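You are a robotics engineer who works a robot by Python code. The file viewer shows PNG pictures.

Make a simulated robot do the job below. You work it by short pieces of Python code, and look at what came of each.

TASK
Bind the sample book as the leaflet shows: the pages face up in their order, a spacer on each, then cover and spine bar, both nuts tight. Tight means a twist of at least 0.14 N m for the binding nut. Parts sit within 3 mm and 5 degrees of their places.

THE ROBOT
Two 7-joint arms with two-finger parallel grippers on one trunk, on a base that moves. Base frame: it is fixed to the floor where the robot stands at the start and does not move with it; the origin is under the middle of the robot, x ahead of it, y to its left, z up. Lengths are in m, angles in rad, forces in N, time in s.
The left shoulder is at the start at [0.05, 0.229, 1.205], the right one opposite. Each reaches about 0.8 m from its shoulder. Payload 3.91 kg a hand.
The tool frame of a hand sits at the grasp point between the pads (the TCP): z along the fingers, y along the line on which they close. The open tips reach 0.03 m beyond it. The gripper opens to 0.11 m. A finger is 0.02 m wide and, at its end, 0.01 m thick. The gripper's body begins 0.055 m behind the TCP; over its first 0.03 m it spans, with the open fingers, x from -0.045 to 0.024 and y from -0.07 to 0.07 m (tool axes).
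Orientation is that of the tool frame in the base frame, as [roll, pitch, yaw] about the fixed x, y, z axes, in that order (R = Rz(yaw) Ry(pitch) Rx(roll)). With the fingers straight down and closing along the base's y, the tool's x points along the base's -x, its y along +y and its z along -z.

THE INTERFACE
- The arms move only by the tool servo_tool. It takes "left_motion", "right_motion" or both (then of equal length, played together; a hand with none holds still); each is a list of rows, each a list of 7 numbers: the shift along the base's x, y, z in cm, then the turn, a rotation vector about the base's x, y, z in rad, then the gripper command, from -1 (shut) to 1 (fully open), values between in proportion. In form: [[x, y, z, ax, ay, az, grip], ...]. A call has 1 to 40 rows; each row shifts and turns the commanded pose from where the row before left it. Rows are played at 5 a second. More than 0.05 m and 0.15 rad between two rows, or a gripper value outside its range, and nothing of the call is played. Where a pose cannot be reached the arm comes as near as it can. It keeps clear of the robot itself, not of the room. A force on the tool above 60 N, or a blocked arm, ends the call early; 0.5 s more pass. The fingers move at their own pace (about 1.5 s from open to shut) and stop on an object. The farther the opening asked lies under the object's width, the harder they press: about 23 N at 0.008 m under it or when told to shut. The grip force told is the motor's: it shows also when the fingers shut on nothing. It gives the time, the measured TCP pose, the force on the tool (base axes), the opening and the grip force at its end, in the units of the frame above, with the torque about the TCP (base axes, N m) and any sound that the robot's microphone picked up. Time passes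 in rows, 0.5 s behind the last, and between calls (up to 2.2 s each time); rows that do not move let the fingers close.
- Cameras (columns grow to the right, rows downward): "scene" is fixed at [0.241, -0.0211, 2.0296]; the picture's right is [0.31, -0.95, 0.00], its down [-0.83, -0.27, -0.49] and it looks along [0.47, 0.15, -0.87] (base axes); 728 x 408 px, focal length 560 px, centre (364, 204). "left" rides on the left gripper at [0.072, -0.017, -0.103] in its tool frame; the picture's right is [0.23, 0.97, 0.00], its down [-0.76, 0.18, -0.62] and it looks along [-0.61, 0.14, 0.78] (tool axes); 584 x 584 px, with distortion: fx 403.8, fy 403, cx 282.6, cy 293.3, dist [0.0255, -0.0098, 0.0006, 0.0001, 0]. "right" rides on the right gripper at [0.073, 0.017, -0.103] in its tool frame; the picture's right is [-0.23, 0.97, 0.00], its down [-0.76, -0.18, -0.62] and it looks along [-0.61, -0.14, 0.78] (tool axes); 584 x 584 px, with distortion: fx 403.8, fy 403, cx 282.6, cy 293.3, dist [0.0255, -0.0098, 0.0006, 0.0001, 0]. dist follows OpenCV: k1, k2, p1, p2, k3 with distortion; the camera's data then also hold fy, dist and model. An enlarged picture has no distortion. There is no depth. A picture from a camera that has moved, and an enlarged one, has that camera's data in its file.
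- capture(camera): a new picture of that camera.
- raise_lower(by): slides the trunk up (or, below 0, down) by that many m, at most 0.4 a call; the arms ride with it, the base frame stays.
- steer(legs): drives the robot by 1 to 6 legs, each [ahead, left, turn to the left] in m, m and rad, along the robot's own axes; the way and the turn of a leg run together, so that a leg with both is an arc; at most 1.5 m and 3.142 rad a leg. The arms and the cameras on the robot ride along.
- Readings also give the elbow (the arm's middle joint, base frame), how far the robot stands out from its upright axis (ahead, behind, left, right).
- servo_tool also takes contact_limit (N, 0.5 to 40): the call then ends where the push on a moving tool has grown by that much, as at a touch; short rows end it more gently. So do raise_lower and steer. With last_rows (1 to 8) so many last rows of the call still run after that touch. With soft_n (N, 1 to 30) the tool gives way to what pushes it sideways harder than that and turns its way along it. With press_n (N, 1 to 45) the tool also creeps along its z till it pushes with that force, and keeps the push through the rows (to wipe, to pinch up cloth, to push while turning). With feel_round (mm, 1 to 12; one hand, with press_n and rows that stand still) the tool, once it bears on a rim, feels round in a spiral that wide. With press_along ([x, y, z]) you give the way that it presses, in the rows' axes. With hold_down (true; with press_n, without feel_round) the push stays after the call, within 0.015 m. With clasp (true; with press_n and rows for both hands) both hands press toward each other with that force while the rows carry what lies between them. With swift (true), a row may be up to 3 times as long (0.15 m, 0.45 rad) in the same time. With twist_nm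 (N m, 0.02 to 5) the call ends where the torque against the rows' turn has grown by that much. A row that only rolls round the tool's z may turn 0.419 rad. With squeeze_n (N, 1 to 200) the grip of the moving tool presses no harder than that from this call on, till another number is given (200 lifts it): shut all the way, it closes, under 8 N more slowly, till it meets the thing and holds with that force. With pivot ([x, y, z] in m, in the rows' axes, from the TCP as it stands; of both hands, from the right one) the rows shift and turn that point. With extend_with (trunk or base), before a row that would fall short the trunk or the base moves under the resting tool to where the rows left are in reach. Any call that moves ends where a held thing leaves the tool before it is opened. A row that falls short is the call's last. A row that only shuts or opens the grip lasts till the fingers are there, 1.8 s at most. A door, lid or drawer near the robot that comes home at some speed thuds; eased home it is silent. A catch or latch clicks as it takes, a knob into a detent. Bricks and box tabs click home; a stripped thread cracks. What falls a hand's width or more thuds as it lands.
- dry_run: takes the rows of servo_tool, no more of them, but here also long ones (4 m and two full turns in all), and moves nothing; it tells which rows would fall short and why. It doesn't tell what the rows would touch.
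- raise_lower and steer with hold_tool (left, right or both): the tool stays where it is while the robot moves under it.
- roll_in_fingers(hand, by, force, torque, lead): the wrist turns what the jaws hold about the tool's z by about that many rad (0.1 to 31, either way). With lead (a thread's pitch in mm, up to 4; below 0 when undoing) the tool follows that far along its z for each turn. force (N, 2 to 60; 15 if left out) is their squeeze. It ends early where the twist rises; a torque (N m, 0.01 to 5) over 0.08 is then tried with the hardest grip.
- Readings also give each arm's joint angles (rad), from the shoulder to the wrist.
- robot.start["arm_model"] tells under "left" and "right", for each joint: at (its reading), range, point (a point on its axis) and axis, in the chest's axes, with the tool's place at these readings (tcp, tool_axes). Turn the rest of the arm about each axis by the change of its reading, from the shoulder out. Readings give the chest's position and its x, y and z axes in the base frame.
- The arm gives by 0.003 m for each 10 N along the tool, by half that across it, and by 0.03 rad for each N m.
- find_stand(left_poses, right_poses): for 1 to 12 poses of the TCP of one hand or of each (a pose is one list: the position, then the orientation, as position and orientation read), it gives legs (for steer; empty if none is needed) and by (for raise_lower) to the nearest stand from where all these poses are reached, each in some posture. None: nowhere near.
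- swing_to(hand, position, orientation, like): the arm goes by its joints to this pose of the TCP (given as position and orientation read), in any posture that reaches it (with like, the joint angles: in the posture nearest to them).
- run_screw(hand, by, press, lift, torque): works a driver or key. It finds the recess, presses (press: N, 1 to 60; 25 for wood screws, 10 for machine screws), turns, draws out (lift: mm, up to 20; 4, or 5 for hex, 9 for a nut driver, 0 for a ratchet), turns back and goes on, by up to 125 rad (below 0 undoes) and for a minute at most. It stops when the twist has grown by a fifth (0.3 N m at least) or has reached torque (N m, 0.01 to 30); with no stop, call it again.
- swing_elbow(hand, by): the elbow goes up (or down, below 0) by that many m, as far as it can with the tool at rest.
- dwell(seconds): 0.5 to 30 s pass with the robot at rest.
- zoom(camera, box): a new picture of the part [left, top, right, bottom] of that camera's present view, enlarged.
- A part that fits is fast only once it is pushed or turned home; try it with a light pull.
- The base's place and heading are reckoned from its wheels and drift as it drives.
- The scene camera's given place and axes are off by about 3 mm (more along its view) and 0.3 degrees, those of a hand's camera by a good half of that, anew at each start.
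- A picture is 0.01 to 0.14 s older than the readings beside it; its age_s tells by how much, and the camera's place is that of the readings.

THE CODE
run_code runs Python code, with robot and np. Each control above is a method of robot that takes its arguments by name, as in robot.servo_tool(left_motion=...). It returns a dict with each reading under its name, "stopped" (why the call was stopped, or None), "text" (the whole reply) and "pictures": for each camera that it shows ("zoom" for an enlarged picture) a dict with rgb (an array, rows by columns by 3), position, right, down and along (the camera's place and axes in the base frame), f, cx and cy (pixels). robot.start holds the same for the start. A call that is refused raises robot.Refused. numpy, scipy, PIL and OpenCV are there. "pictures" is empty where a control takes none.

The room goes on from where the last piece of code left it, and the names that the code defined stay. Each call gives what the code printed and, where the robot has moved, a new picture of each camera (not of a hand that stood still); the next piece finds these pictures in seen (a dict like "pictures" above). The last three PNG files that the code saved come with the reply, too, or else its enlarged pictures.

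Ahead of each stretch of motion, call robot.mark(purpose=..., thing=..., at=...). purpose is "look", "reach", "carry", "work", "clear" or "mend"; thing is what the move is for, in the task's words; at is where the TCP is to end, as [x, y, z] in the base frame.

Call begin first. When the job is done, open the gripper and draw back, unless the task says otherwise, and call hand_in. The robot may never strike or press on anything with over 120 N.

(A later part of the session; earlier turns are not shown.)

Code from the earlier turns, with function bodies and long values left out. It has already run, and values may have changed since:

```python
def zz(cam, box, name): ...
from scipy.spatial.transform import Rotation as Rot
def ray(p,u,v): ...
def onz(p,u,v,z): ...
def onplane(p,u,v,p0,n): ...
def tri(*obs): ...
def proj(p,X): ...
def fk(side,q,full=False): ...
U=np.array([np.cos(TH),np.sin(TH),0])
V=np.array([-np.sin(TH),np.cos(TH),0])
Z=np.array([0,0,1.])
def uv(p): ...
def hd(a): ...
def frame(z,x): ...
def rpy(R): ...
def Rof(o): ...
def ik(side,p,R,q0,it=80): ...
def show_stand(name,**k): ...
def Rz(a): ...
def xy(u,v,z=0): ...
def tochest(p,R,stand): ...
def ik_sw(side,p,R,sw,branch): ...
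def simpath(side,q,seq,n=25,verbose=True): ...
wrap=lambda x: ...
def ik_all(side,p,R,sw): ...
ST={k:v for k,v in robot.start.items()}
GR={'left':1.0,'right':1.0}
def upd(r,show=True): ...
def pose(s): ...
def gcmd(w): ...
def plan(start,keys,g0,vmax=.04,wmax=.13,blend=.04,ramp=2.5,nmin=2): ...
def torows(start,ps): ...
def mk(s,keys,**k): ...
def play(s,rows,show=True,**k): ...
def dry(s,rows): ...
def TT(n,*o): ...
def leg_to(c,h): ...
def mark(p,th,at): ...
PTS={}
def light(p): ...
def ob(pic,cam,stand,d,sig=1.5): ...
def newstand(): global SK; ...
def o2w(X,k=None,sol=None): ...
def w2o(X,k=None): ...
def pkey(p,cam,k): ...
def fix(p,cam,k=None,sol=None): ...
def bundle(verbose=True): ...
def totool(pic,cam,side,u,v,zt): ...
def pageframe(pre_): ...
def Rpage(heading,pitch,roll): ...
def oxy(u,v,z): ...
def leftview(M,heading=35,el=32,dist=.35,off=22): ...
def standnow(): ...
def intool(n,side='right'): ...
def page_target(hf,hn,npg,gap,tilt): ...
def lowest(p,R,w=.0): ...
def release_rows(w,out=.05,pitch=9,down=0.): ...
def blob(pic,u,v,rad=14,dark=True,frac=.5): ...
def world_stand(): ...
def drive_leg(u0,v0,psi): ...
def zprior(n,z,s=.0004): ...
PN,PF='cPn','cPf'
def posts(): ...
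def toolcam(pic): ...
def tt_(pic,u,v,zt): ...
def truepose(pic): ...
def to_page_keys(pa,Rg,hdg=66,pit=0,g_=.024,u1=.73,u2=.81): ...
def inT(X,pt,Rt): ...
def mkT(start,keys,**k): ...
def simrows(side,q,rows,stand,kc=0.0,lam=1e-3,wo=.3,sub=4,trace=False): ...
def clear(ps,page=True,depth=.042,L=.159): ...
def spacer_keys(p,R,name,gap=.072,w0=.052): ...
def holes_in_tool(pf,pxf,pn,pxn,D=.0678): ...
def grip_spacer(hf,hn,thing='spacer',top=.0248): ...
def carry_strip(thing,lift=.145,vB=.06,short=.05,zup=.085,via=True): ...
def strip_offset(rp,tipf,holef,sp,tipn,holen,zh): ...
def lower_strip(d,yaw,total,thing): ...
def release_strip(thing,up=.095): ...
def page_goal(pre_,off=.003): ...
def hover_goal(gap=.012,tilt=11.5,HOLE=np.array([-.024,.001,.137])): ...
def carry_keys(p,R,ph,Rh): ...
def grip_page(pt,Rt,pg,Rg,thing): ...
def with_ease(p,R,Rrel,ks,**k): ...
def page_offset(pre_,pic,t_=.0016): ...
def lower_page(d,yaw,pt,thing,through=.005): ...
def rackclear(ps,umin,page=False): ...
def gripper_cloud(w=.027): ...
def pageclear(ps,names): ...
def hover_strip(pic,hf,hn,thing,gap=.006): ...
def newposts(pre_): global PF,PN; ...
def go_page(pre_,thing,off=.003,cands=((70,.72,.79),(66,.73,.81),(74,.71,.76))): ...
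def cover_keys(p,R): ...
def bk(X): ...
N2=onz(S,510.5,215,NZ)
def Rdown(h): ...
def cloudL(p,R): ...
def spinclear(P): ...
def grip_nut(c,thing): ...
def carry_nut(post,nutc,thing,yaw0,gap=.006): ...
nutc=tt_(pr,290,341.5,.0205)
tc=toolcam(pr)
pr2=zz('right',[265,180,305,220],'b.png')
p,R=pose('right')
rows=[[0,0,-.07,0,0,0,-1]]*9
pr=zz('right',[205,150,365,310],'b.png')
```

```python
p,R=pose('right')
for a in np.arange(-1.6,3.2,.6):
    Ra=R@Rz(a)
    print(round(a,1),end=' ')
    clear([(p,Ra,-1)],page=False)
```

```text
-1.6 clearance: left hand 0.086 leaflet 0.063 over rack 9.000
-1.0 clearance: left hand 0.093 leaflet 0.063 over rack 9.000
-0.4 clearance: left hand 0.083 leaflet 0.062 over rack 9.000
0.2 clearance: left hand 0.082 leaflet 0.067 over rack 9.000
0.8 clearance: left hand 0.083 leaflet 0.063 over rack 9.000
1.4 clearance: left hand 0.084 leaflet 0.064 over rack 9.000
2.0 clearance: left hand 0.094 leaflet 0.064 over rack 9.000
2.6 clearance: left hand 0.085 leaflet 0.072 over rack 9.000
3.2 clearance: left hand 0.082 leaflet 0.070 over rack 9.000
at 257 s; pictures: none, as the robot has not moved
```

```python
p,R=pose('right')
mark('work','first nut',p-Z*.0035)
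r=robot.roll_in_fingers(hand='right',by=31,lead=0.8,torque=0.2,force=15)
upd(r)
print(r['text'][-900:])
pl=zz('left',[310,240,410,340],'a.png')
pr=zz('right',[205,150,365,310],'b.png')
```

```text
t 324.4 stopped: None | base [0.1387, 0.0983, 1.045] chest z 1.1349
  left [0.566, 0.403, 0.907] [-3.138, 0.832, -2.39] F [-1.1, -0.1, 11.4] M [0.12, -0.13, 0.04] w 0.0 g 17.6 q [1.347, -0.274, -1.682, 1.309, -2.597, 1.306, -1.672] el [0.2024, 0.4466, 1.0673]
  right [0.6199, 0.5417, 0.9184] [-3.127, 0.003, -0.049] F [0.3, -0.6, 0.1] M [-0.02, 0.02, 0.01] w 0.0353 g 0.1 q [1.485, 0.335, -1.473, 0.812, 1.466, -1.552, -1.574] el [0.5849, 0.2413, 1.1126]
  > fingers rolled: 18.535
  > strokes: 7
an force: [0.13, 0.06, 11.09]
left_still pressing with: 12
left_moment: [0.12, -0.13, 0.04]
left_gripper_width: 0.0
left_grip_force: 17.6
left_joint angles: [1.347, -0.274, -1.682, 1.309, -2.597, 1.306, -1.672]
left_elbow: [0.2024, 0.4466, 1.0673]
right_position: [0.6199, 0.5417, 0.9184]
right_orientation: [-3.127, 0.003, -0.049]
right_wrist_force: [0.3, -0.6, 0.1]
right_mean force: [-0.13, -0.08, 0.09]
right_moment: [-0.02, 0.02, 0.01]
right_gripper_width: 0.0353
right_grip_force: 0.1
right_joint angles: [1.485, 0.335, -1.473, 0.812, 1.466, -1.552, -1.574]
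right_elbow: [0.5849, 0.2413, 1.1126]
trunk travel left (down, up): [-0.356, 0.147]
robot x, y, heading: [0.1387, 0.0983, 1.045]
stands out: [0.686, 0.295, 0.295, 0.375]
chest position: [0.1403, 0.0949, 1.1349]
chest axes: [[0.5007, 0.8656, 0.0009], [-0.8656, 0.5007, -0.0004], [-0.0008, -0.0006, 1.0]]
fingers rolled: 18.535
strokes: 7
a.png (584, 584, 3) {'position': array([0.4855, 0.3043, 0.9223]), 'right': array([-0.7746,  0.6087, -0.1715]), 'down': array([-0.0852,  0.1681,  0.982 ]), 'along': array([ 0.6267,  0.7753, -0.0784]), 'f': 2354.1, 'cx': -158.4, 'cy': 311.2, 'age_s': 0.066}
b.png (584, 584, 3) {'position': array([0.6914, 0.52  , 1.0214]), 'right': array([-0.2736, -0.9617, -0.0122]), 'down': array([-0.7513,  0.2058,  0.627 ]), 'along': array([-0.6006,  0.1808, -0.7789]), 'f': 1474.4, 'cx': 283.3, 'cy': 522.9, 'age_s': 0.09}
at 324 s; pictures: scene, right, a.png, b.png
```

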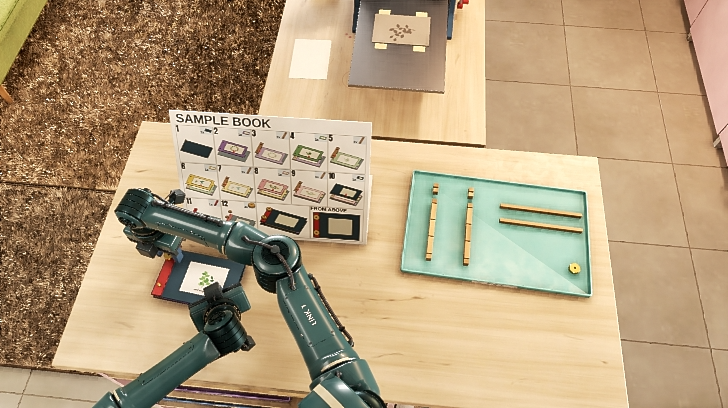

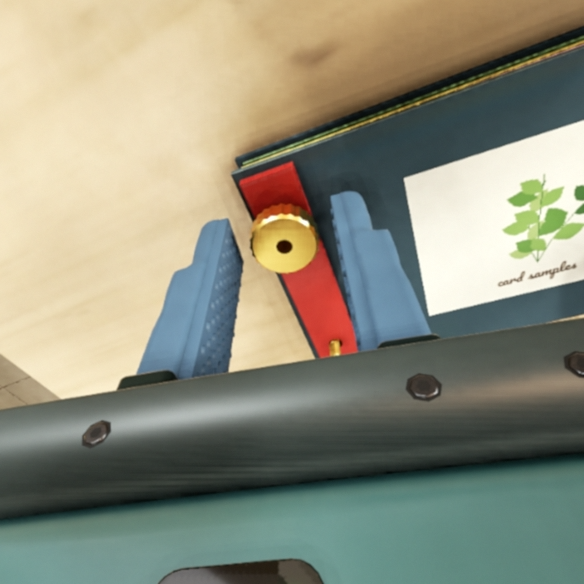

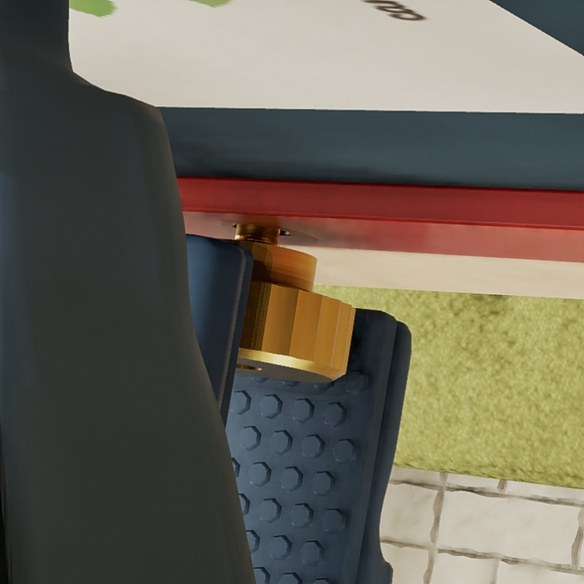

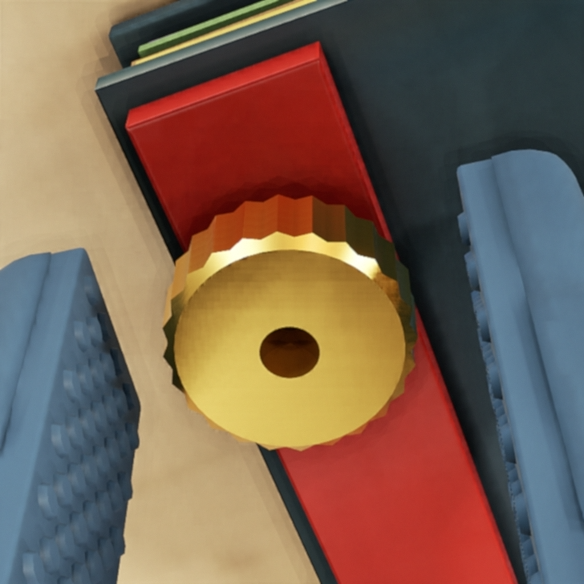

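```python
print(tt_(pr,289,352.5,.0205),tt_(pr,289,352.5,.019))
p,R=pose('right')
mark('work','first nut',p-Z*.0014)
r=robot.roll_in_fingers(hand='right',by=20,lead=0.8,torque=0.2,force=15)
upd(r)
pl=zz('left',[310,240,410,340],'a.png')
pr=zz('right',[205,150,365,310],'b.png')
```

```text
[-0.0007  0.      0.0205] [0.0002 0.0002 0.019 ]
t 358.7 stopped: the twist at the wrist rose to the torque asked for | base [0.1387, 0.0983, 1.045] chest z 1.1349
  left [0.566, 0.403, 0.907] [-3.138, 0.832, -2.39] F [0.4, 0.3, 10.7] M [0.11, -0.11, 0.0] w 0.0 g 17.0 q [1.347, -0.274, -1.682, 1.309, -2.597, 1.306, -1.672] el [0.2024, 0.4466, 1.0673]
  right [0.6209, 0.5412, 0.9196] [3.131, 0.012, -2.249] F [-0.5, 0.3, 0.6] M [0.05, -0.04, -0.01] w 0.0357 g 0.1 q [1.264, 0.239, -0.845, 0.81, 0.897, -1.777, 0.538] el [0.5625, 0.2491, 1.0549]
  > fingers rolled: 8.447
  > strokes: 5
  > stopped: the twist at the wrist rose to the torque asked for
a.png (584, 584, 3) {'position': array([0.4855, 0.3044, 0.9223]), 'right': array([-0.7747,  0.6087, -0.1715]), 'down': array([-0.0853,  0.1681,  0.982 ]), 'along': array([ 0.6266,  0.7753, -0.0783]), 'f': 2354.1, 'cx': -158.4, 'cy': 311.2, 'age_s': 0.079}
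b.png (584, 584, 3) {'position': array([0.5613, 0.4949, 1.0218]), 'right': array([-0.616 ,  0.7877,  0.0127]), 'down': array([0.6177, 0.473 , 0.6283]), 'along': array([ 0.4888,  0.3948, -0.7779]), 'f': 1474.4, 'cx': 283.3, 'cy': 522.9, 'age_s': 0.07}
at 359 s; pictures: scene, right, a.png, b.png
```

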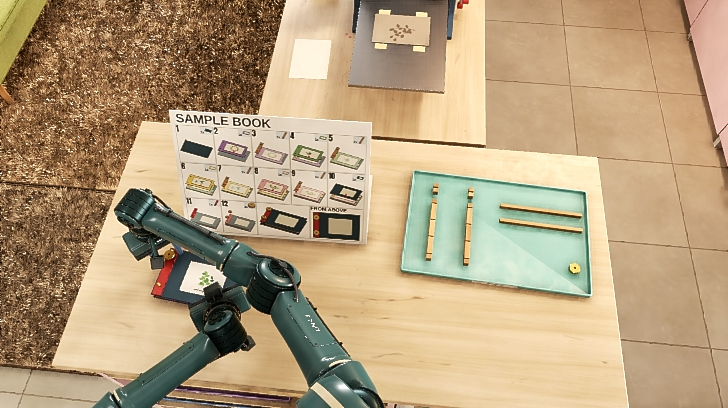

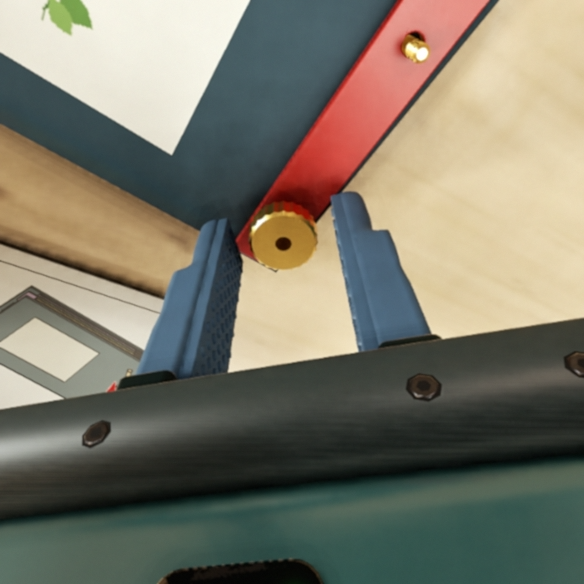

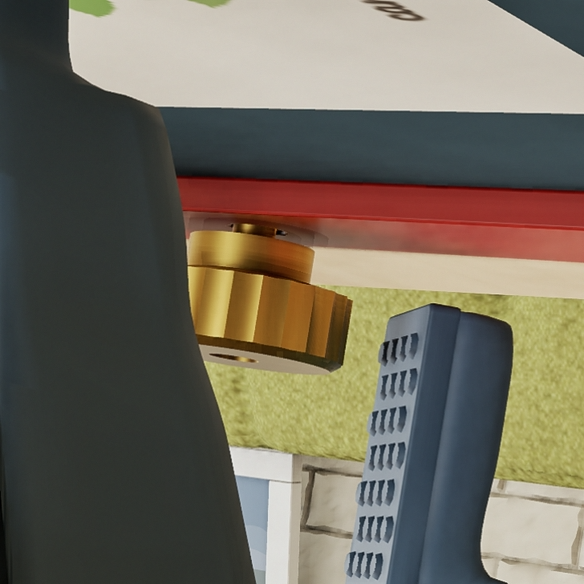

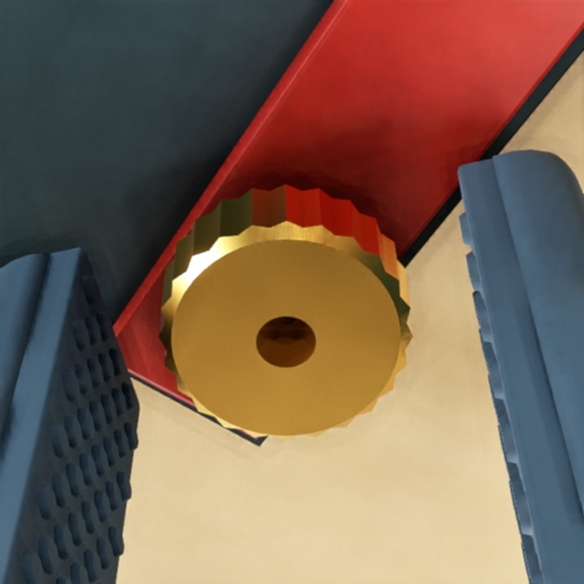

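```python
print(r['text'])
pl1=zz('left',[335,268,375,308],'a.png')
pl2=zz('left',[410,245,510,345],'b.png')
pr2=zz('right',[375,10,455,90],'c.png')
```

```text
time: 358.7
left_position: [0.566, 0.403, 0.907]
left_orientation: [-3.138, 0.832, -2.39]
left_wrist_force: [0.4, 0.3, 10.7]
left_mean force: [0.11, 0.01, 11.21]
left_still pressing with: 12
left_moment: [0.11, -0.11, 0.0]
left_gripper_width: 0.0
left_grip_force: 17.0
left_joint angles: [1.347, -0.274, -1.682, 1.309, -2.597, 1.306, -1.672]
left_elbow: [0.2024, 0.4466, 1.0673]
right_position: [0.6209, 0.5412, 0.9196]
right_orientation: [3.131, 0.012, -2.249]
right_wrist_force: [-0.5, 0.3, 0.6]
right_mean force: [-0.05, -0.01, 0.29]
right_moment: [0.05, -0.04, -0.01]
right_gripper_width: 0.0357
right_grip_force: 0.1
right_joint angles: [1.264, 0.239, -0.845, 0.81, 0.897, -1.777, 0.538]
right_elbow: [0.5625, 0.2491, 1.0549]
trunk travel left (down, up): [-0.356, 0.147]
robot x, y, heading: [0.1387, 0.0983, 1.045]
stands out: [0.672, 0.295, 0.295, 0.36]
chest position: [0.1403, 0.0949, 1.1349]
chest axes: [[0.5007, 0.8656, 0.0009], [-0.8656, 0.5007, -0.0004], [-0.0008, -0.0006, 1.0]]
fingers rolled: 8.447
strokes: 5
stopped: the twist at the wrist rose to the torque asked for
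a.png (584, 584, 3) {'position': array([0.4855, 0.3044, 0.9223]), 'right': array([-0.7747,  0.6087, -0.1715]), 'down': array([-0.0853,  0.1681,  0.982 ]), 'along': array([ 0.6266,  0.7753, -0.0783]), 'f': 5885.4, 'cx': -762.7, 'cy': 369.2, 'age_s': 0.079}
b.png (584, 584, 3) {'position': array([0.4855, 0.3044, 0.9223]), 'right': array([-0.7747,  0.6087, -0.1715]), 'down': array([-0.0853,  0.1681,  0.982 ]), 'along': array([ 0.6266,  0.7753, -0.0783]), 'f': 2360.0, 'cx': -738.9, 'cy': 282.0, 'age_s': 0.079}
c.png (584, 584, 3) {'position': array([0.5613, 0.4949, 1.0218]), 'right': array([-0.616 ,  0.7877,  0.0127]), 'down': array([0.6177, 0.473 , 0.6283]), 'along': array([ 0.4888,  0.3948, -0.7779]), 'f': 2967.2, 'cx': -672.3, 'cy': 2067.6, 'age_s': 0.07}
at 359 s; pictures: a.png, b.png, c.png
```

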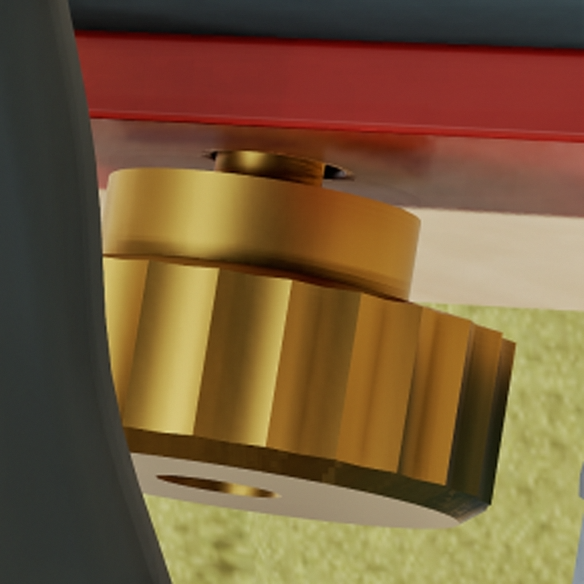

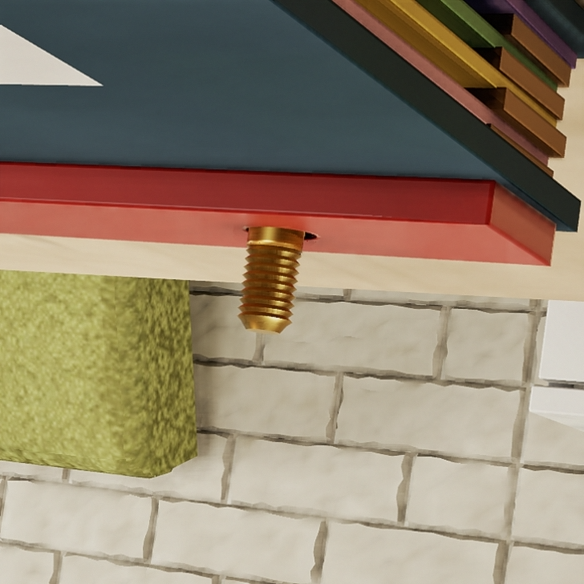

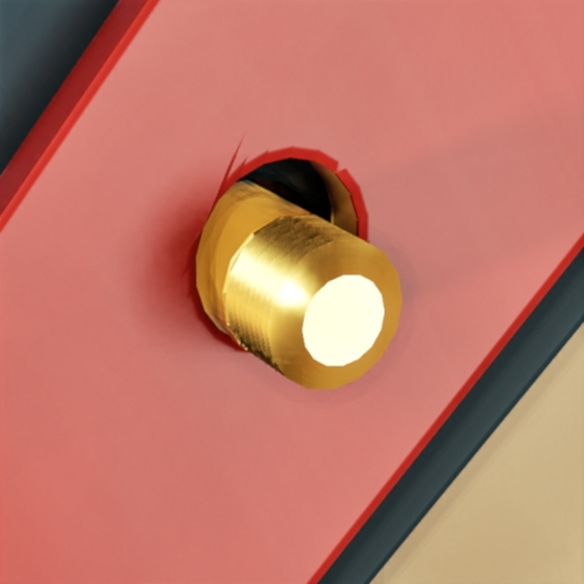

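```python
pic=seen['right'] if 'right' in seen else None
tipn=ray(toolcam(pr2),343,320)
p,R=pose('right')
n=w2o(N2);print('n',n,'uv post',o2w(p)@U,o2w(p)@V)
ks=[(p+Z*.06,R,gcmd(.036)),(oxy(.69,.20,1.0),Rdown(-105),gcmd(.04)),(oxy(.70,-.10,1.0),Rdown(-80),gcmd(.04)),(n+.10*Z,Rdown(-70),gcmd(.04)),(n+.068*Z,Rdown(-70),gcmd(.04))]
GR['right']=gcmd(.0357)
ps=plan((p,R),ks,GR['right'],ramp=3,blend=.035);clear(ps,page=False);cl=cloudL(*pose('left'))
dm=[np.linalg.norm((a_[0]+gripper_cloud(.04)@a_[1].T)[:,None]-cl[None],axis=2).min() for a_ in ps];print('hands apart',np.round(dm,3))
rows=torows((p,R),ps);d=dry('right',rows)
o=simrows('right',ST['right_joint angles'],rows,standnow(),kc=.1);print(np.round(o[::3],2),o[:,7].min(),o[:,8].max())
```

```text
n [ 0.8442 -0.3295  0.876 ] uv post 0.7024879351753041 0.41182025031876845
clearance: left hand 0.039 leaflet 0.062 over rack -0.020
hands apart [0.065 0.078 0.092 0.085 0.074 0.052 0.031 0.025 0.042 0.069 0.095 0.13  0.164 0.2   0.233 0.269 0.306 0.344 0.382 0.42  0.457 0.494 0.532 0.57
 0.608 0.631 0.636 0.636]
28 rows: every row is in reach
[[ 1.27  0.24 -0.83  0.81  0.89 -1.79  0.54  1.06  0.  ]
 [ 1.26  0.35 -0.75  1.07  0.93 -1.99  0.53  1.06  0.  ]
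 [ 1.2   0.78 -0.86  1.59  1.29 -1.99  0.49  1.06  0.  ]
 [ 1.05  1.18 -0.76  1.9   1.49 -1.94  0.27  1.08  0.  ]
 [ 0.86  1.71 -0.74  2.05  1.71 -1.64 -0.14  1.17  0.  ]
 [ 0.92  2.12 -1.02  2.04  1.85 -1.4  -0.71  1.23  0.  ]
 [ 1.01  2.27 -1.26  1.83  1.88 -1.36 -1.17  1.24  0.  ]
 [ 1.09  2.26 -1.42  1.46  1.89 -1.39 -1.61  1.22  0.  ]
 [ 1.2   2.08 -1.52  0.85  1.88 -1.49 -2.1   1.18  0.  ]
 [ 1.38  1.97 -1.65  0.6   1.83 -1.48 -2.26  1.15  0.  ]] 1.0519764004369254 0.007129789799216037
at 359 s; pictures: scene
```

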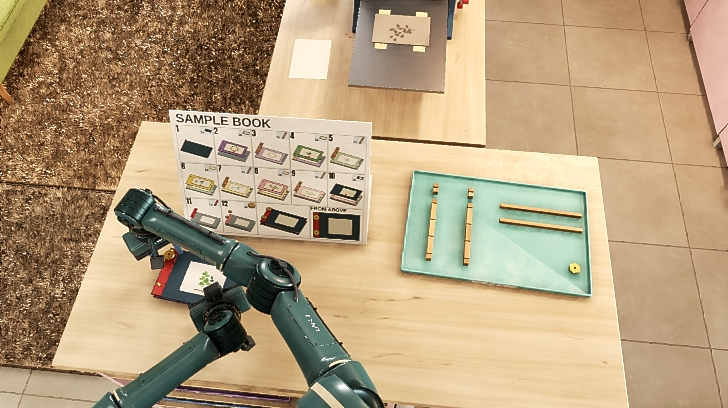

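```python
def trial(ks):
    ps=plan((p,R),ks,GR['right'],ramp=3,blend=.035);clear(ps,page=False)
    dm=[np.linalg.norm((a_[0]+gripper_cloud(.04)@a_[1].T)[:,None]-cl[None],axis=2).min() for a_ in ps];print('hands apart',round(min(dm),3),len(ps))
    return ps
g4=gcmd(.04)
for z_,u_,y_ in ((1.02,.70,-85),(1.03,.70,-90),(1.02,.71,-80),(1.0,.705,-75)):
    ks=[(p+Z*.07,Rdown(-120),gcmd(.036)),(oxy(u_,.27,z_),Rdown(y_),g4),(oxy(.71,-.10,z_-.005),Rdown(-72),g4),(n+.10*Z,Rdown(-70),g4),(n+.068*Z,Rdown(-70),g4)]
    ps=trial(ks)
```

```text
clearance: left hand 0.062 leaflet 0.062 over rack -0.013
hands apart 0.041 30
clearance: left hand 0.068 leaflet 0.062 over rack -0.008
hands apart 0.047 29
clearance: left hand 0.068 leaflet 0.062 over rack -0.012
hands apart 0.051 30
clearance: left hand 0.050 leaflet 0.062 over rack -0.022
hands apart 0.04 31
at 359 s; pictures: none, as the robot has not moved
```

```python
ks=[(p+Z*.07,Rdown(-120),gcmd(.036)),(oxy(.708,.27,1.02),Rdown(-80),g4),(oxy(.71,-.10,1.015),Rdown(-72),g4),(n+.10*Z,Rdown(-70),g4),(n+.068*Z,Rdown(-70),g4)]
ps=trial(ks)
print(np.round([np.r_[a_[0]-p,Rot.from_matrix(a_[1]@R.T).magnitude()] for a_ in ps[:5]],4))
rows=torows((p,R),ps);d=dry('right',rows)
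if 'every row' in d['text']:
    mark('reach','second nut',n+.068*Z)
    r=play('right',rows)
    pr=zz('right',[220,100,350,230],'b.png')
    pl=zz('left',[310,240,410,340],'a.png')
```

```text
clearance: left hand 0.067 leaflet 0.062 over rack -0.012
hands apart 0.049 30
[[ 0.      0.      0.0067  0.0148]
 [ 0.      0.      0.0266  0.059 ]
 [ 0.0008 -0.0035  0.0552  0.1383]
 [ 0.0044 -0.0196  0.0737  0.2524]
 [ 0.0101 -0.0449  0.0799  0.3813]]
30 rows: every row is in reach
t 365.1 stopped: None | base [0.1387, 0.0983, 1.045] chest z 1.1372
  left [0.5657, 0.4028, 0.907] [-3.137, 0.832, -2.39] F [0.0, -0.5, 11.1] M [0.09, -0.13, -0.02] w 0.0 g 17.7 q [1.346, -0.274, -1.684, 1.309, -2.599, 1.304, -1.67] el [0.2024, 0.4466, 1.0673]
  right [0.8443, -0.3282, 0.9429] [-3.135, -0.008, -1.228] F [0.4, 0.3, -0.4] M [-0.01, -0.04, 0.02] w 0.0396 g 0.0 q [1.529, 1.977, -1.611, 0.606, 1.641, -1.532, -2.239] el [0.5672, -0.2127, 1.1429]
  > right joints allow a turn about the tool's z of: [5.236, -0.698]
b.png (584, 584, 3) {'position': array([ 0.8512, -0.4028,  1.0479]), 'right': array([-0.9934, -0.1144, -0.0073]), 'down': array([-0.0946,  0.7811,  0.6173]), 'along': array([-0.0649,  0.6139, -0.7868]), 'f': 1816.7, 'cx': 281.1, 'cy': 868.0, 'age_s': 0.086}
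a.png (584, 584, 3) {'position': array([0.4851, 0.3041, 0.9224]), 'right': array([-0.7744,  0.6089, -0.1718]), 'down': array([-0.0852,  0.1685,  0.982 ]), 'along': array([ 0.627 ,  0.775 , -0.0786]), 'f': 2354.1, 'cx': -158.4, 'cy': 311.2, 'age_s': 0.095}
at 365 s; pictures: scene, right, b.png, a.png
```

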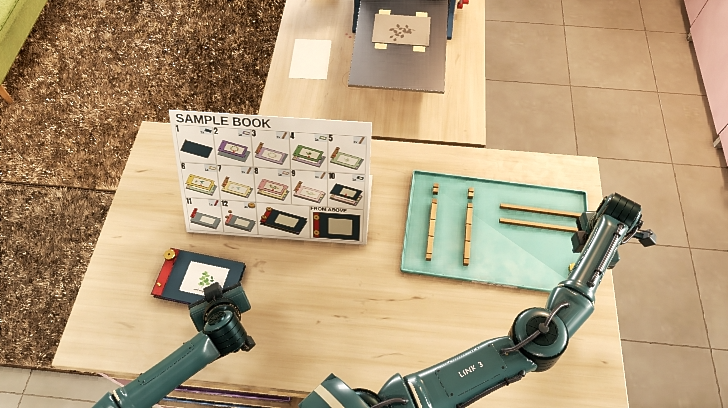

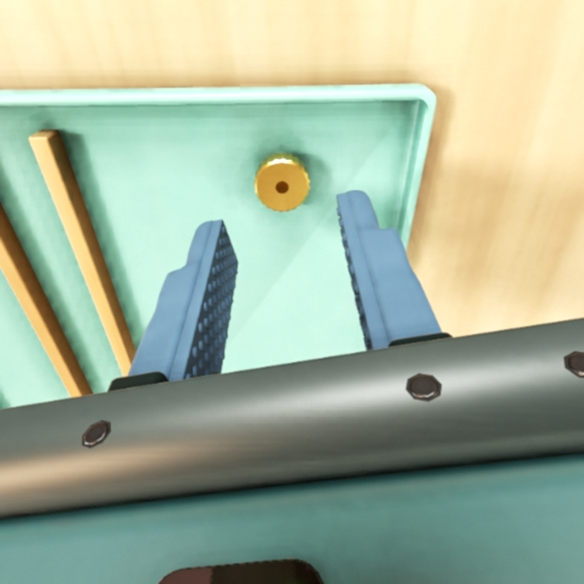

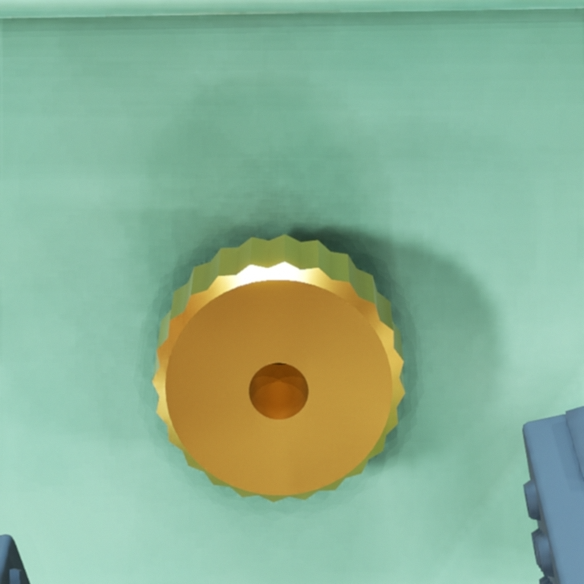

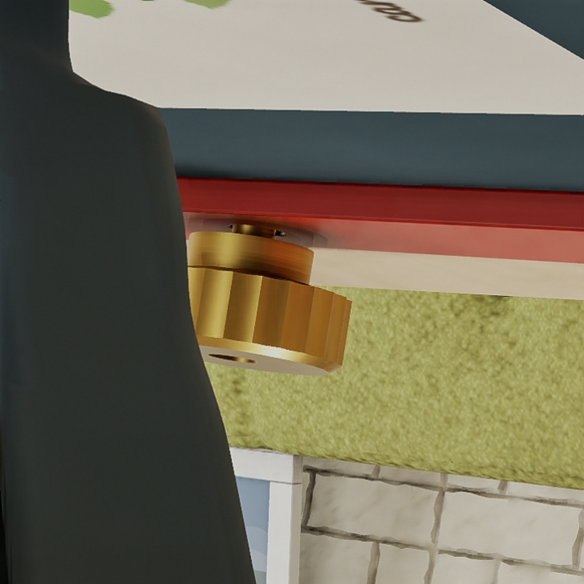

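```python
tc=toolcam(pr)
for zt in (.064,.067,.07):
    c=tt_(pr,278.5,391,zt);print(c, np.linalg.norm(tt_(pr,166,391,zt)-tt_(pr,391.5,391,zt)))
print('held ref',np.linalg.norm(onz(dict(tc,f=1474.4,cx=283.3,cy=522.9),175,341,.0205)-onz(dict(tc,f=1474.4,cx=283.3,cy=522.9),403.5,341,.0205)))
p,R=pose('right');c=tt_(pr,278.5,391,.067);print(p+R@c)
```

```text
[ 0.0023 -0.0001  0.064 ] 0.021561566381644953
[ 0.001  -0.0004  0.067 ] 0.021954779378152656
[-0.0002 -0.0007  0.07  ] 0.022347992374660362
held ref 0.021790103544887304
[ 0.8456 -0.3294  0.8759]
at 365 s; pictures: none, as the robot has not moved
```

```python
r=grip_nut(c,'second nut')
pr=zz('right',[225,170,345,290],'b.png')
```

```text
t 367.1 stopped: None | base [0.1387, 0.0983, 1.045] chest z 1.1372
  left [0.5656, 0.4029, 0.907] [-3.138, 0.832, -2.39] F [0.4, 0.1, 11.4] M [0.12, -0.1, -0.01] w 0.0 g 17.6 q [1.346, -0.274, -1.684, 1.309, -2.599, 1.304, -1.67] el [0.2024, 0.4466, 1.0673]
  right [0.8443, -0.3326, 0.8972] [3.137, 0.007, -1.226] F [1.0, -0.9, 1.5] M [-0.02, 0.01, 0.01] w 0.0226 g 22.8 q [1.721, 1.925, -1.854, 0.492, 1.67, -1.466, -2.3] el [0.5765, -0.2008, 1.1192]
  > right joints allow a turn about the tool's z of: [5.236, -0.698]
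b.png (584, 584, 3) {'position': array([ 0.8547, -0.4049,  0.9988]), 'right': array([-0.9935, -0.1142,  0.0072]), 'down': array([-0.0846,  0.7749,  0.6263]), 'along': array([-0.0771,  0.6216, -0.7795]), 'f': 1964.5, 'cx': 280.2, 'cy': 600.0, 'age_s': 0.087}
at 367 s; pictures: scene, right, b.png
```

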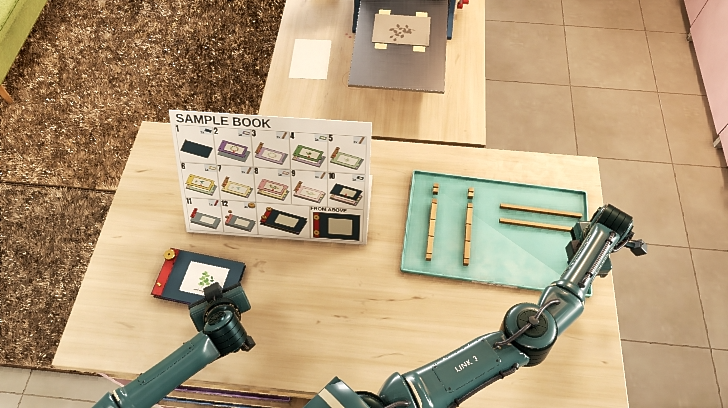

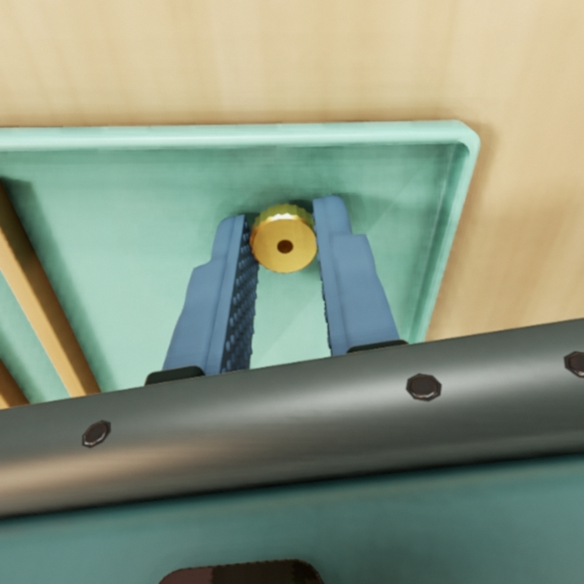

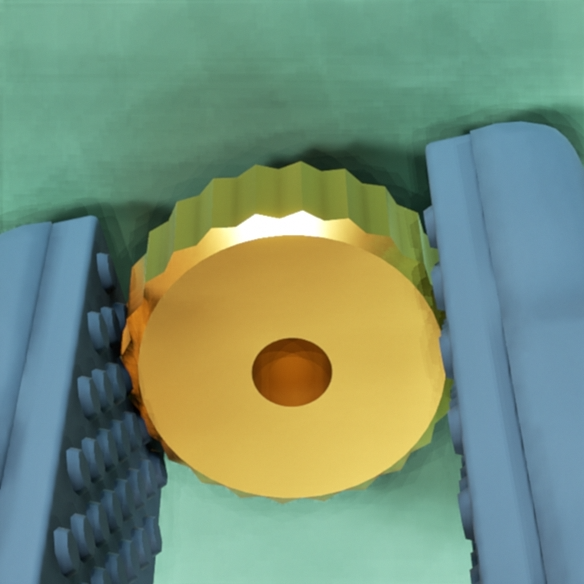

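```python
nutc=tt_(pr,292,372,.0205);print(nutc)
print('old PN',w2o(PTS[PN]),'PF',w2o(PTS[PF]))
a=w2o(onz(fix(pr2,'right'),343,320,PTS[PN][2]));print('right cam',a)
plN=zz('left',[410,245,510,345],'a.png')
print('left cam pred old',proj(fix(plN,'left'),PTS[PN]),'pred new',proj(fix(plN,'left'),o2w(a)))
print('left cam far post pred',proj(fix(pl,'left'),PTS[PF]))
p,R=pose('right');P=a
for yaw in (-20,-40,-60):
  for z_ in (1.0,1.02):
    Rp_=Rdown(yaw);tg=P+Z*.006-Rp_@(nutc+[0,0,.014])
    ks=[(p+Z*.085,R,-1),(oxy(.708,-.10,1.015),Rdown(-55),-1),(oxy(.705,.27,z_),Rdown(yaw),-1),(oxy(.66,.40,z_-.005),Rp_,-1),(tg+Z*.04,Rp_,-1),(tg,Rp_,-1)]
    GR['right']=-1
    print(yaw,z_,end=' ');ps=trial(ks)
print(o2w(P)@U,o2w(P)@V, o2w(pose('left')[0])@U,o2w(pose('left')[0])@V)
```

```text
[-0.0007  0.0003  0.0205]
old PN [0.5509 0.5366 0.892 ] PF [0.6184 0.5423 0.8923]
right cam [0.5521 0.5372 0.892 ]
a.png (584, 584, 3) {'position': array([0.4851, 0.3042, 0.9223]), 'right': array([-0.7746,  0.6087, -0.1716]), 'down': array([-0.0853,  0.1682,  0.982 ]), 'along': array([ 0.6267,  0.7752, -0.0784]), 'f': 2360.0, 'cx': -738.9, 'cy': 282.0, 'age_s': 0.096}
left cam pred old [[295.7903 336.5644]] pred new [[284.424  336.3473]]
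left cam far post pred [[270.1819 316.577 ]]
-20 1.0 clearance: left hand 0.044 leaflet 0.101 over rack -0.010
hands apart 0.044 30
-20 1.02 clearance: left hand 0.044 leaflet 0.108 over rack -0.010
hands apart 0.047 30
-40 1.0 clearance: left hand 0.042 leaflet 0.099 over rack -0.010
hands apart 0.04 30
-40 1.02 clearance: left hand 0.042 leaflet 0.108 over rack -0.010
hands apart 0.042 30
-60 1.0 clearance: left hand 0.044 leaflet 0.099 over rack -0.011
hands apart 0.039 30
-60 1.02 clearance: left hand 0.044 leaflet 0.108 over rack -0.010
hands apart 0.044 30
0.6340842355902206 0.4204338416870215 0.6229799019270693 0.2858700512359657
at 367 s; pictures: a.png
```

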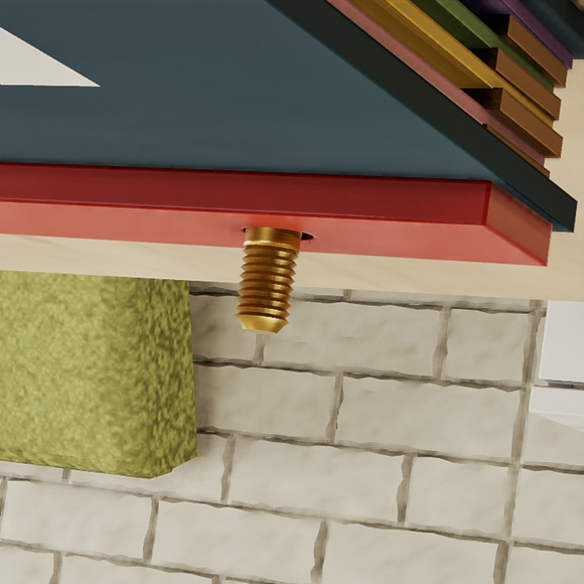

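```python
P=np.array([.5528,.5368,.892]);Rp_=Rdown(-20);tg=P+Z*.006-Rp_@(nutc+[0,0,.014])
ks=[(p+Z*.085,R,-1),(oxy(.708,-.10,1.015),Rdown(-50),-1),(oxy(.705,.27,1.02),Rp_,-1),(oxy(.66,.40,1.01),Rp_,-1),(tg+Z*.04,Rp_,-1),(tg,Rp_,-1)]
ps=trial(ks);rows=torows((p,R),ps);d=dry('right',rows)
o=simrows('right',ST['right_joint angles'],rows,standnow(),kc=.1);print(np.round(o[-1],2),o[:,7].min(),o[:,8].max())
if 'every row' in d['text']:
    mark('carry','second nut',tg);r=play('right',rows)
    pl=zz('left',[410,245,510,345],'a.png')
    pr=zz('right',[205,150,365,310],'b.png')
```

```text
clearance: left hand 0.044 leaflet 0.108 over rack -0.010
hands apart 0.048 30
30 rows: every row is in reach
[ 1.3   0.28 -1.06  1.05  1.11 -1.8  -1.1   1.06  0.  ] 1.0644666410933252 4.3816192712557816e-11
t 373.5 stopped: None | base [0.1387, 0.0983, 1.045] chest z 1.1358
  left [0.5655, 0.4027, 0.907] [-3.136, 0.833, -2.389] F [0.1, -0.1, 10.9] M [0.12, -0.13, 0.02] w 0.0 g 17.3 q [1.347, -0.274, -1.684, 1.311, -2.599, 1.306, -1.669] el [0.2024, 0.4466, 1.0673]
  right [0.553, 0.5389, 0.9322] [3.14, -0.005, -0.351] F [-0.1, 0.4, -0.1] M [-0.01, 0.02, -0.01] w 0.0225 g 22.7 q [1.449, 0.325, -1.375, 1.031, 1.388, -1.648, -1.056] el [0.5827, 0.2427, 1.104]
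  > right joints allow a turn about the tool's z of: [4.014, -1.92]
a.png (584, 584, 3) {'position': array([0.485 , 0.304 , 0.9223]), 'right': array([-0.7747,  0.6086, -0.1716]), 'down': array([-0.0857,  0.1679,  0.982 ]), 'along': array([ 0.6266,  0.7754, -0.078 ]), 'f': 2360.0, 'cx': -738.9, 'cy': 282.0, 'age_s': 0.065}
b.png (584, 584, 3) {'position': array([0.6154, 0.4985, 1.0355]), 'right': array([-0.5477, -0.8366, -0.0009]), 'down': array([-0.6571,  0.4295,  0.6194]), 'along': array([-0.5178,  0.3399, -0.7852]), 'f': 1474.4, 'cx': 283.3, 'cy': 522.9, 'age_s': 0.089}
at 374 s; pictures: scene, right, a.png, b.png
```

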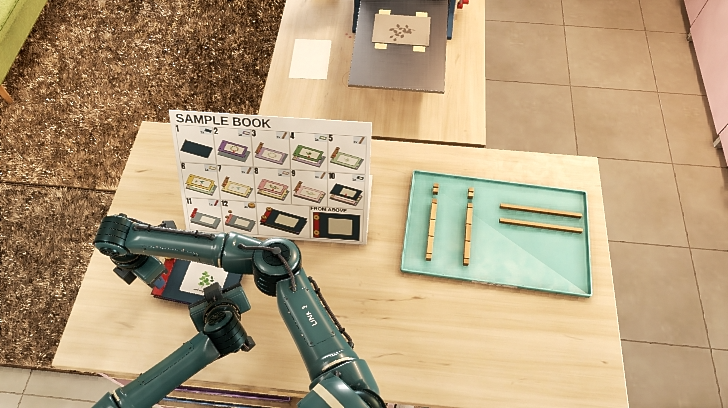

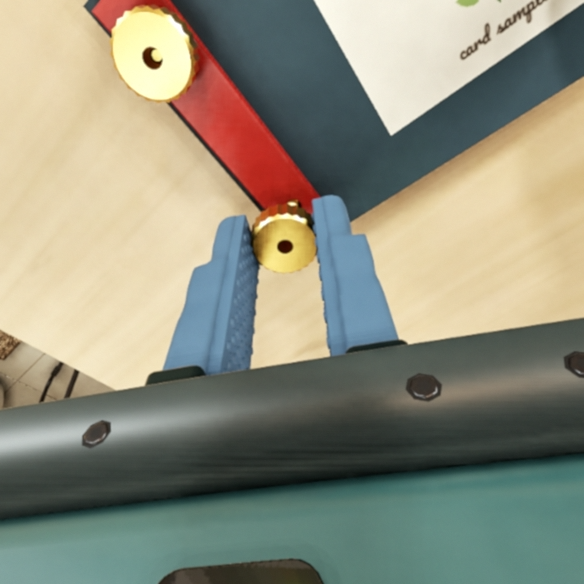

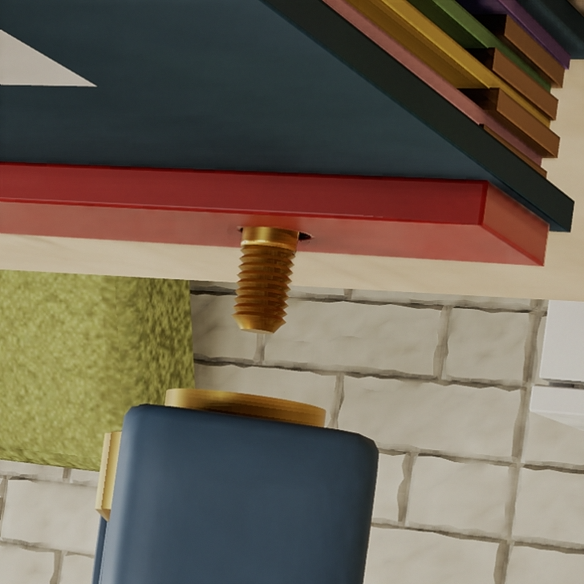

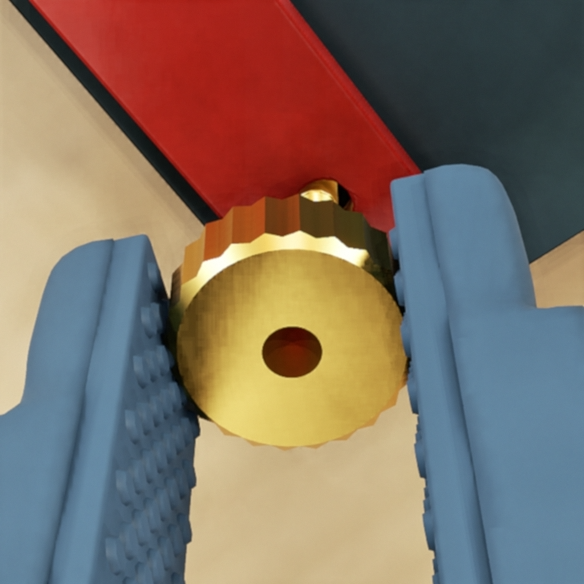

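```python
pr2=zz('right',[272,185,312,225],'b.png')
nutc=tt_(pr,292,352,.0205);print(nutc)
for dz in (0,.014,.020,.029):
    print(dz,proj(toolcam(pr2),nutc+[0,0,dz]))
```

```text
b.png (584, 584, 3) {'position': array([0.6154, 0.4985, 1.0355]), 'right': array([-0.5477, -0.8366, -0.0009]), 'down': array([-0.6571,  0.4295,  0.6194]), 'along': array([-0.5178,  0.3399, -0.7852]), 'f': 5897.6, 'cx': 154.6, 'cy': 1582.6, 'age_s': 0.089}
[-0.0007  0.0003  0.0205]
0 [[189.4 899. ]]
0.014 [[186.6884 611.8319]]
0.02 [[185.6423 501.0486]]
0.029 [[184.1856 346.7831]]
at 374 s; pictures: b.png
```

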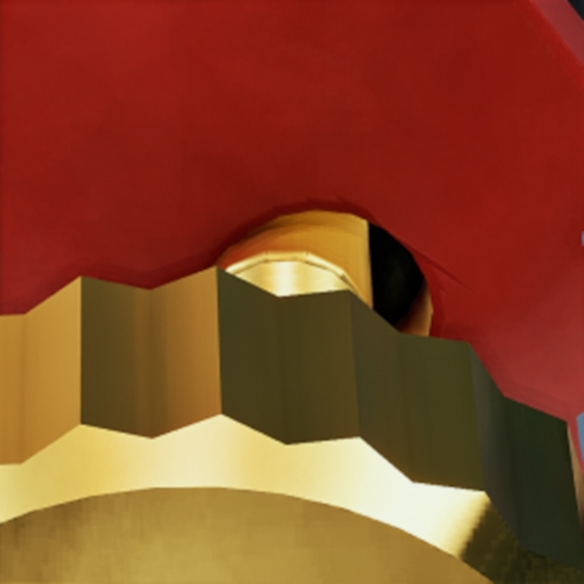

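```python
p,R=pose('right')
mark('carry','second nut',p+np.array([-.0012,-.0023,-.012]))
rows=[[-.06,-.115,-.15,0,0,0,-1],[-.06,-.115,-.2,0,0,0,-1]]
r=play('right',rows)
pl=zz('left',[410,245,510,345],'a.png')
pr=zz('right',[205,150,365,310],'b.png')
pr2=zz('right',[265,180,305,220],'c.png')
for dz in (0,.014,.020,.0255):
    print(dz,proj(toolcam(pr2),nutc+[0,0,dz]))
```

```text
t 374.2 stopped: None | base [0.1387, 0.0983, 1.045] chest z 1.1358
  left [0.5656, 0.4025, 0.907] [-3.136, 0.833, -2.389] F [0.0, 0.9, 11.2] M [0.11, -0.13, -0.03] w 0.0 g 17.5 q [1.347, -0.274, -1.684, 1.311, -2.597, 1.306, -1.669] el [0.2024, 0.4466, 1.0673]
  right [0.5526, 0.5368, 0.9287] [3.14, -0.005, -0.349] F [0.6, 0.0, -0.4] M [0.03, -0.04, 0.02] w 0.0225 g 22.5 q [1.44, 0.335, -1.377, 1.056, 1.386, -1.646, -1.044] el [0.5842, 0.2355, 1.1024]
  > right joints allow a turn about the tool's z of: [4.014, -1.92]
a.png (584, 584, 3) {'position': array([0.4852, 0.3038, 0.9223]), 'right': array([-0.7749,  0.6084, -0.1713]), 'down': array([-0.0853,  0.1679,  0.9821]), 'along': array([ 0.6263,  0.7756, -0.0782]), 'f': 2360.0, 'cx': -738.9, 'cy': 282.0, 'age_s': 0.065}
b.png (584, 584, 3) {'position': array([0.6139, 0.497 , 1.0325]), 'right': array([-0.548 , -0.8365,  0.0023]), 'down': array([-0.6566,  0.4318,  0.6184]), 'along': array([-0.5183,  0.3374, -0.7858]), 'f': 1474.4, 'cx': 283.3, 'cy': 522.9, 'age_s': 0.09}
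c.png (584, 584, 3) {'position': array([0.6139, 0.497 , 1.0325]), 'right': array([-0.548 , -0.8365,  0.0023]), 'down': array([-0.6566,  0.4318,  0.6184]), 'along': array([-0.5183,  0.3374, -0.7858]), 'f': 5909.8, 'cx': 256.8, 'cy': 1658.6, 'age_s': 0.09}
0 [[291.672  973.5859]]
0.014 [[288.9547 685.8237]]
0.02 [[287.9065 574.8113]]
0.0255 [[286.9993 478.7363]]
at 374 s; pictures: scene, right, a.png, b.png, c.png
```

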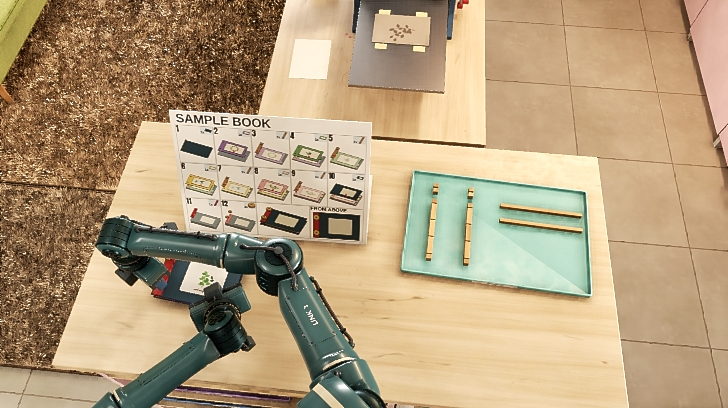

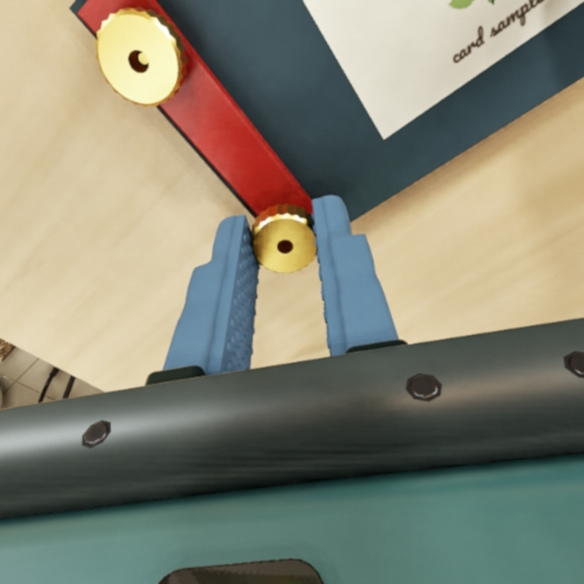

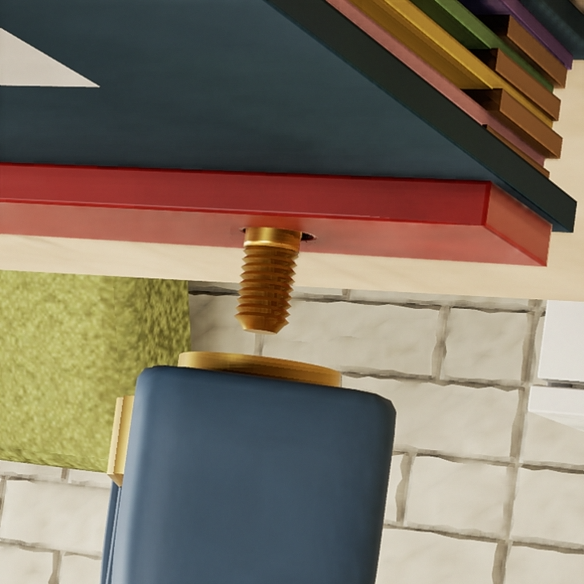

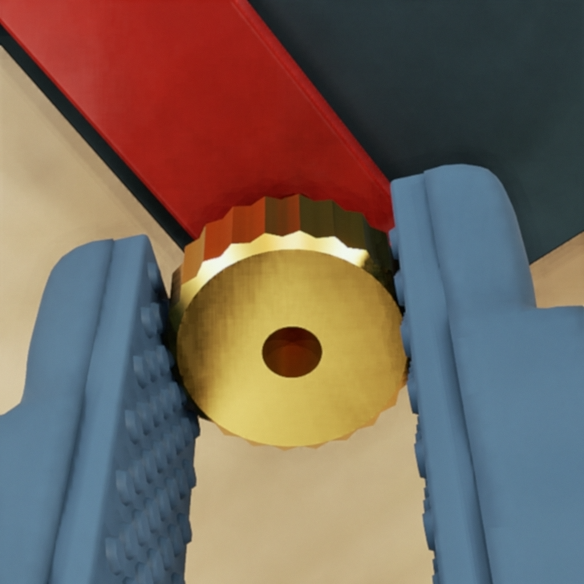

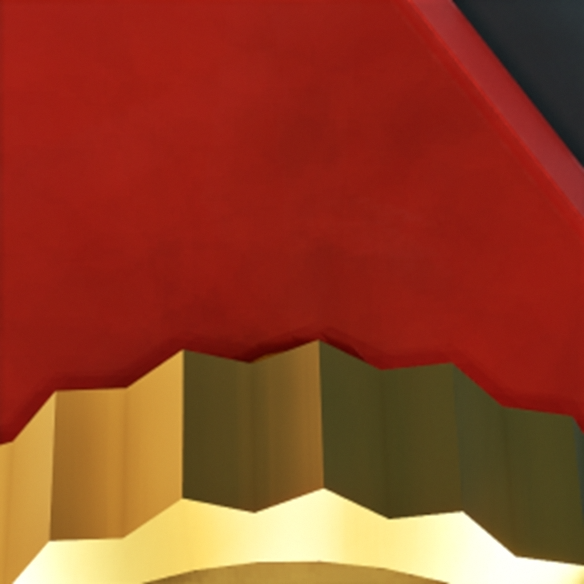

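```python
p,R=pose('right')
mark('carry','second nut',p-Z*.0083)
rows=[[0,0,-.2,0,0,0,-1]]*2+[[0,0,-.12,0,0,0,-1]]*2+[[0,0,-.07,0,0,0,-1]]*8
r=play('right',rows,contact_limit=4)
pl=zz('left',[410,245,510,345],'a.png')
pr=zz('right',[205,150,365,310],'b.png')
```

```text
t 376.2 stopped: stopped in row 7 (right hand): the force on the tool changed by as much as was asked; the commanded pose now lies on the row's line, as far along as the tool got | base [0.1387, 0.0983, 1.045] chest z 1.1358
  left [0.5657, 0.4025, 0.907] [-3.134, 0.833, -2.389] F [0.2, -0.6, 10.3] M [0.12, -0.12, 0.0] w 0.0 g 17.3 q [1.347, -0.274, -1.684, 1.311, -2.597, 1.306, -1.669] el [0.2024, 0.4466, 1.0673]
  right [0.5519, 0.5367, 0.9211] [3.14, -0.003, -0.349] F [-1.0, 0.2, -1.3] M [0.0, 0.06, 0.01] w 0.0225 g 22.8 q [1.428, 0.335, -1.379, 1.052, 1.379, -1.632, -1.047] el [0.5863, 0.2393, 1.0984]
  > right joints allow a turn about the tool's z of: [4.014, -1.92]
  > stopped in row 7 (right hand): the force on the tool changed by as much as was asked; the commanded pose now lies on the row's line, as far along as the tool got
a.png (584, 584, 3) {'position': array([0.4852, 0.3038, 0.9223]), 'right': array([-0.7747,  0.6086, -0.1717]), 'down': array([-0.0855,  0.1681,  0.982 ]), 'along': array([ 0.6266,  0.7754, -0.0783]), 'f': 2360.0, 'cx': -738.9, 'cy': 282.0, 'age_s': 0.079}
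b.png (584, 584, 3) {'position': array([0.6145, 0.4961, 1.0252]), 'right': array([-0.547 , -0.8372,  0.0009]), 'down': array([-0.6566,  0.4297,  0.62  ]), 'along': array([-0.5195,  0.3384, -0.7846]), 'f': 1474.4, 'cx': 283.3, 'cy': 522.9, 'age_s': 0.07}
at 376 s; pictures: scene, right, a.png, b.png
```

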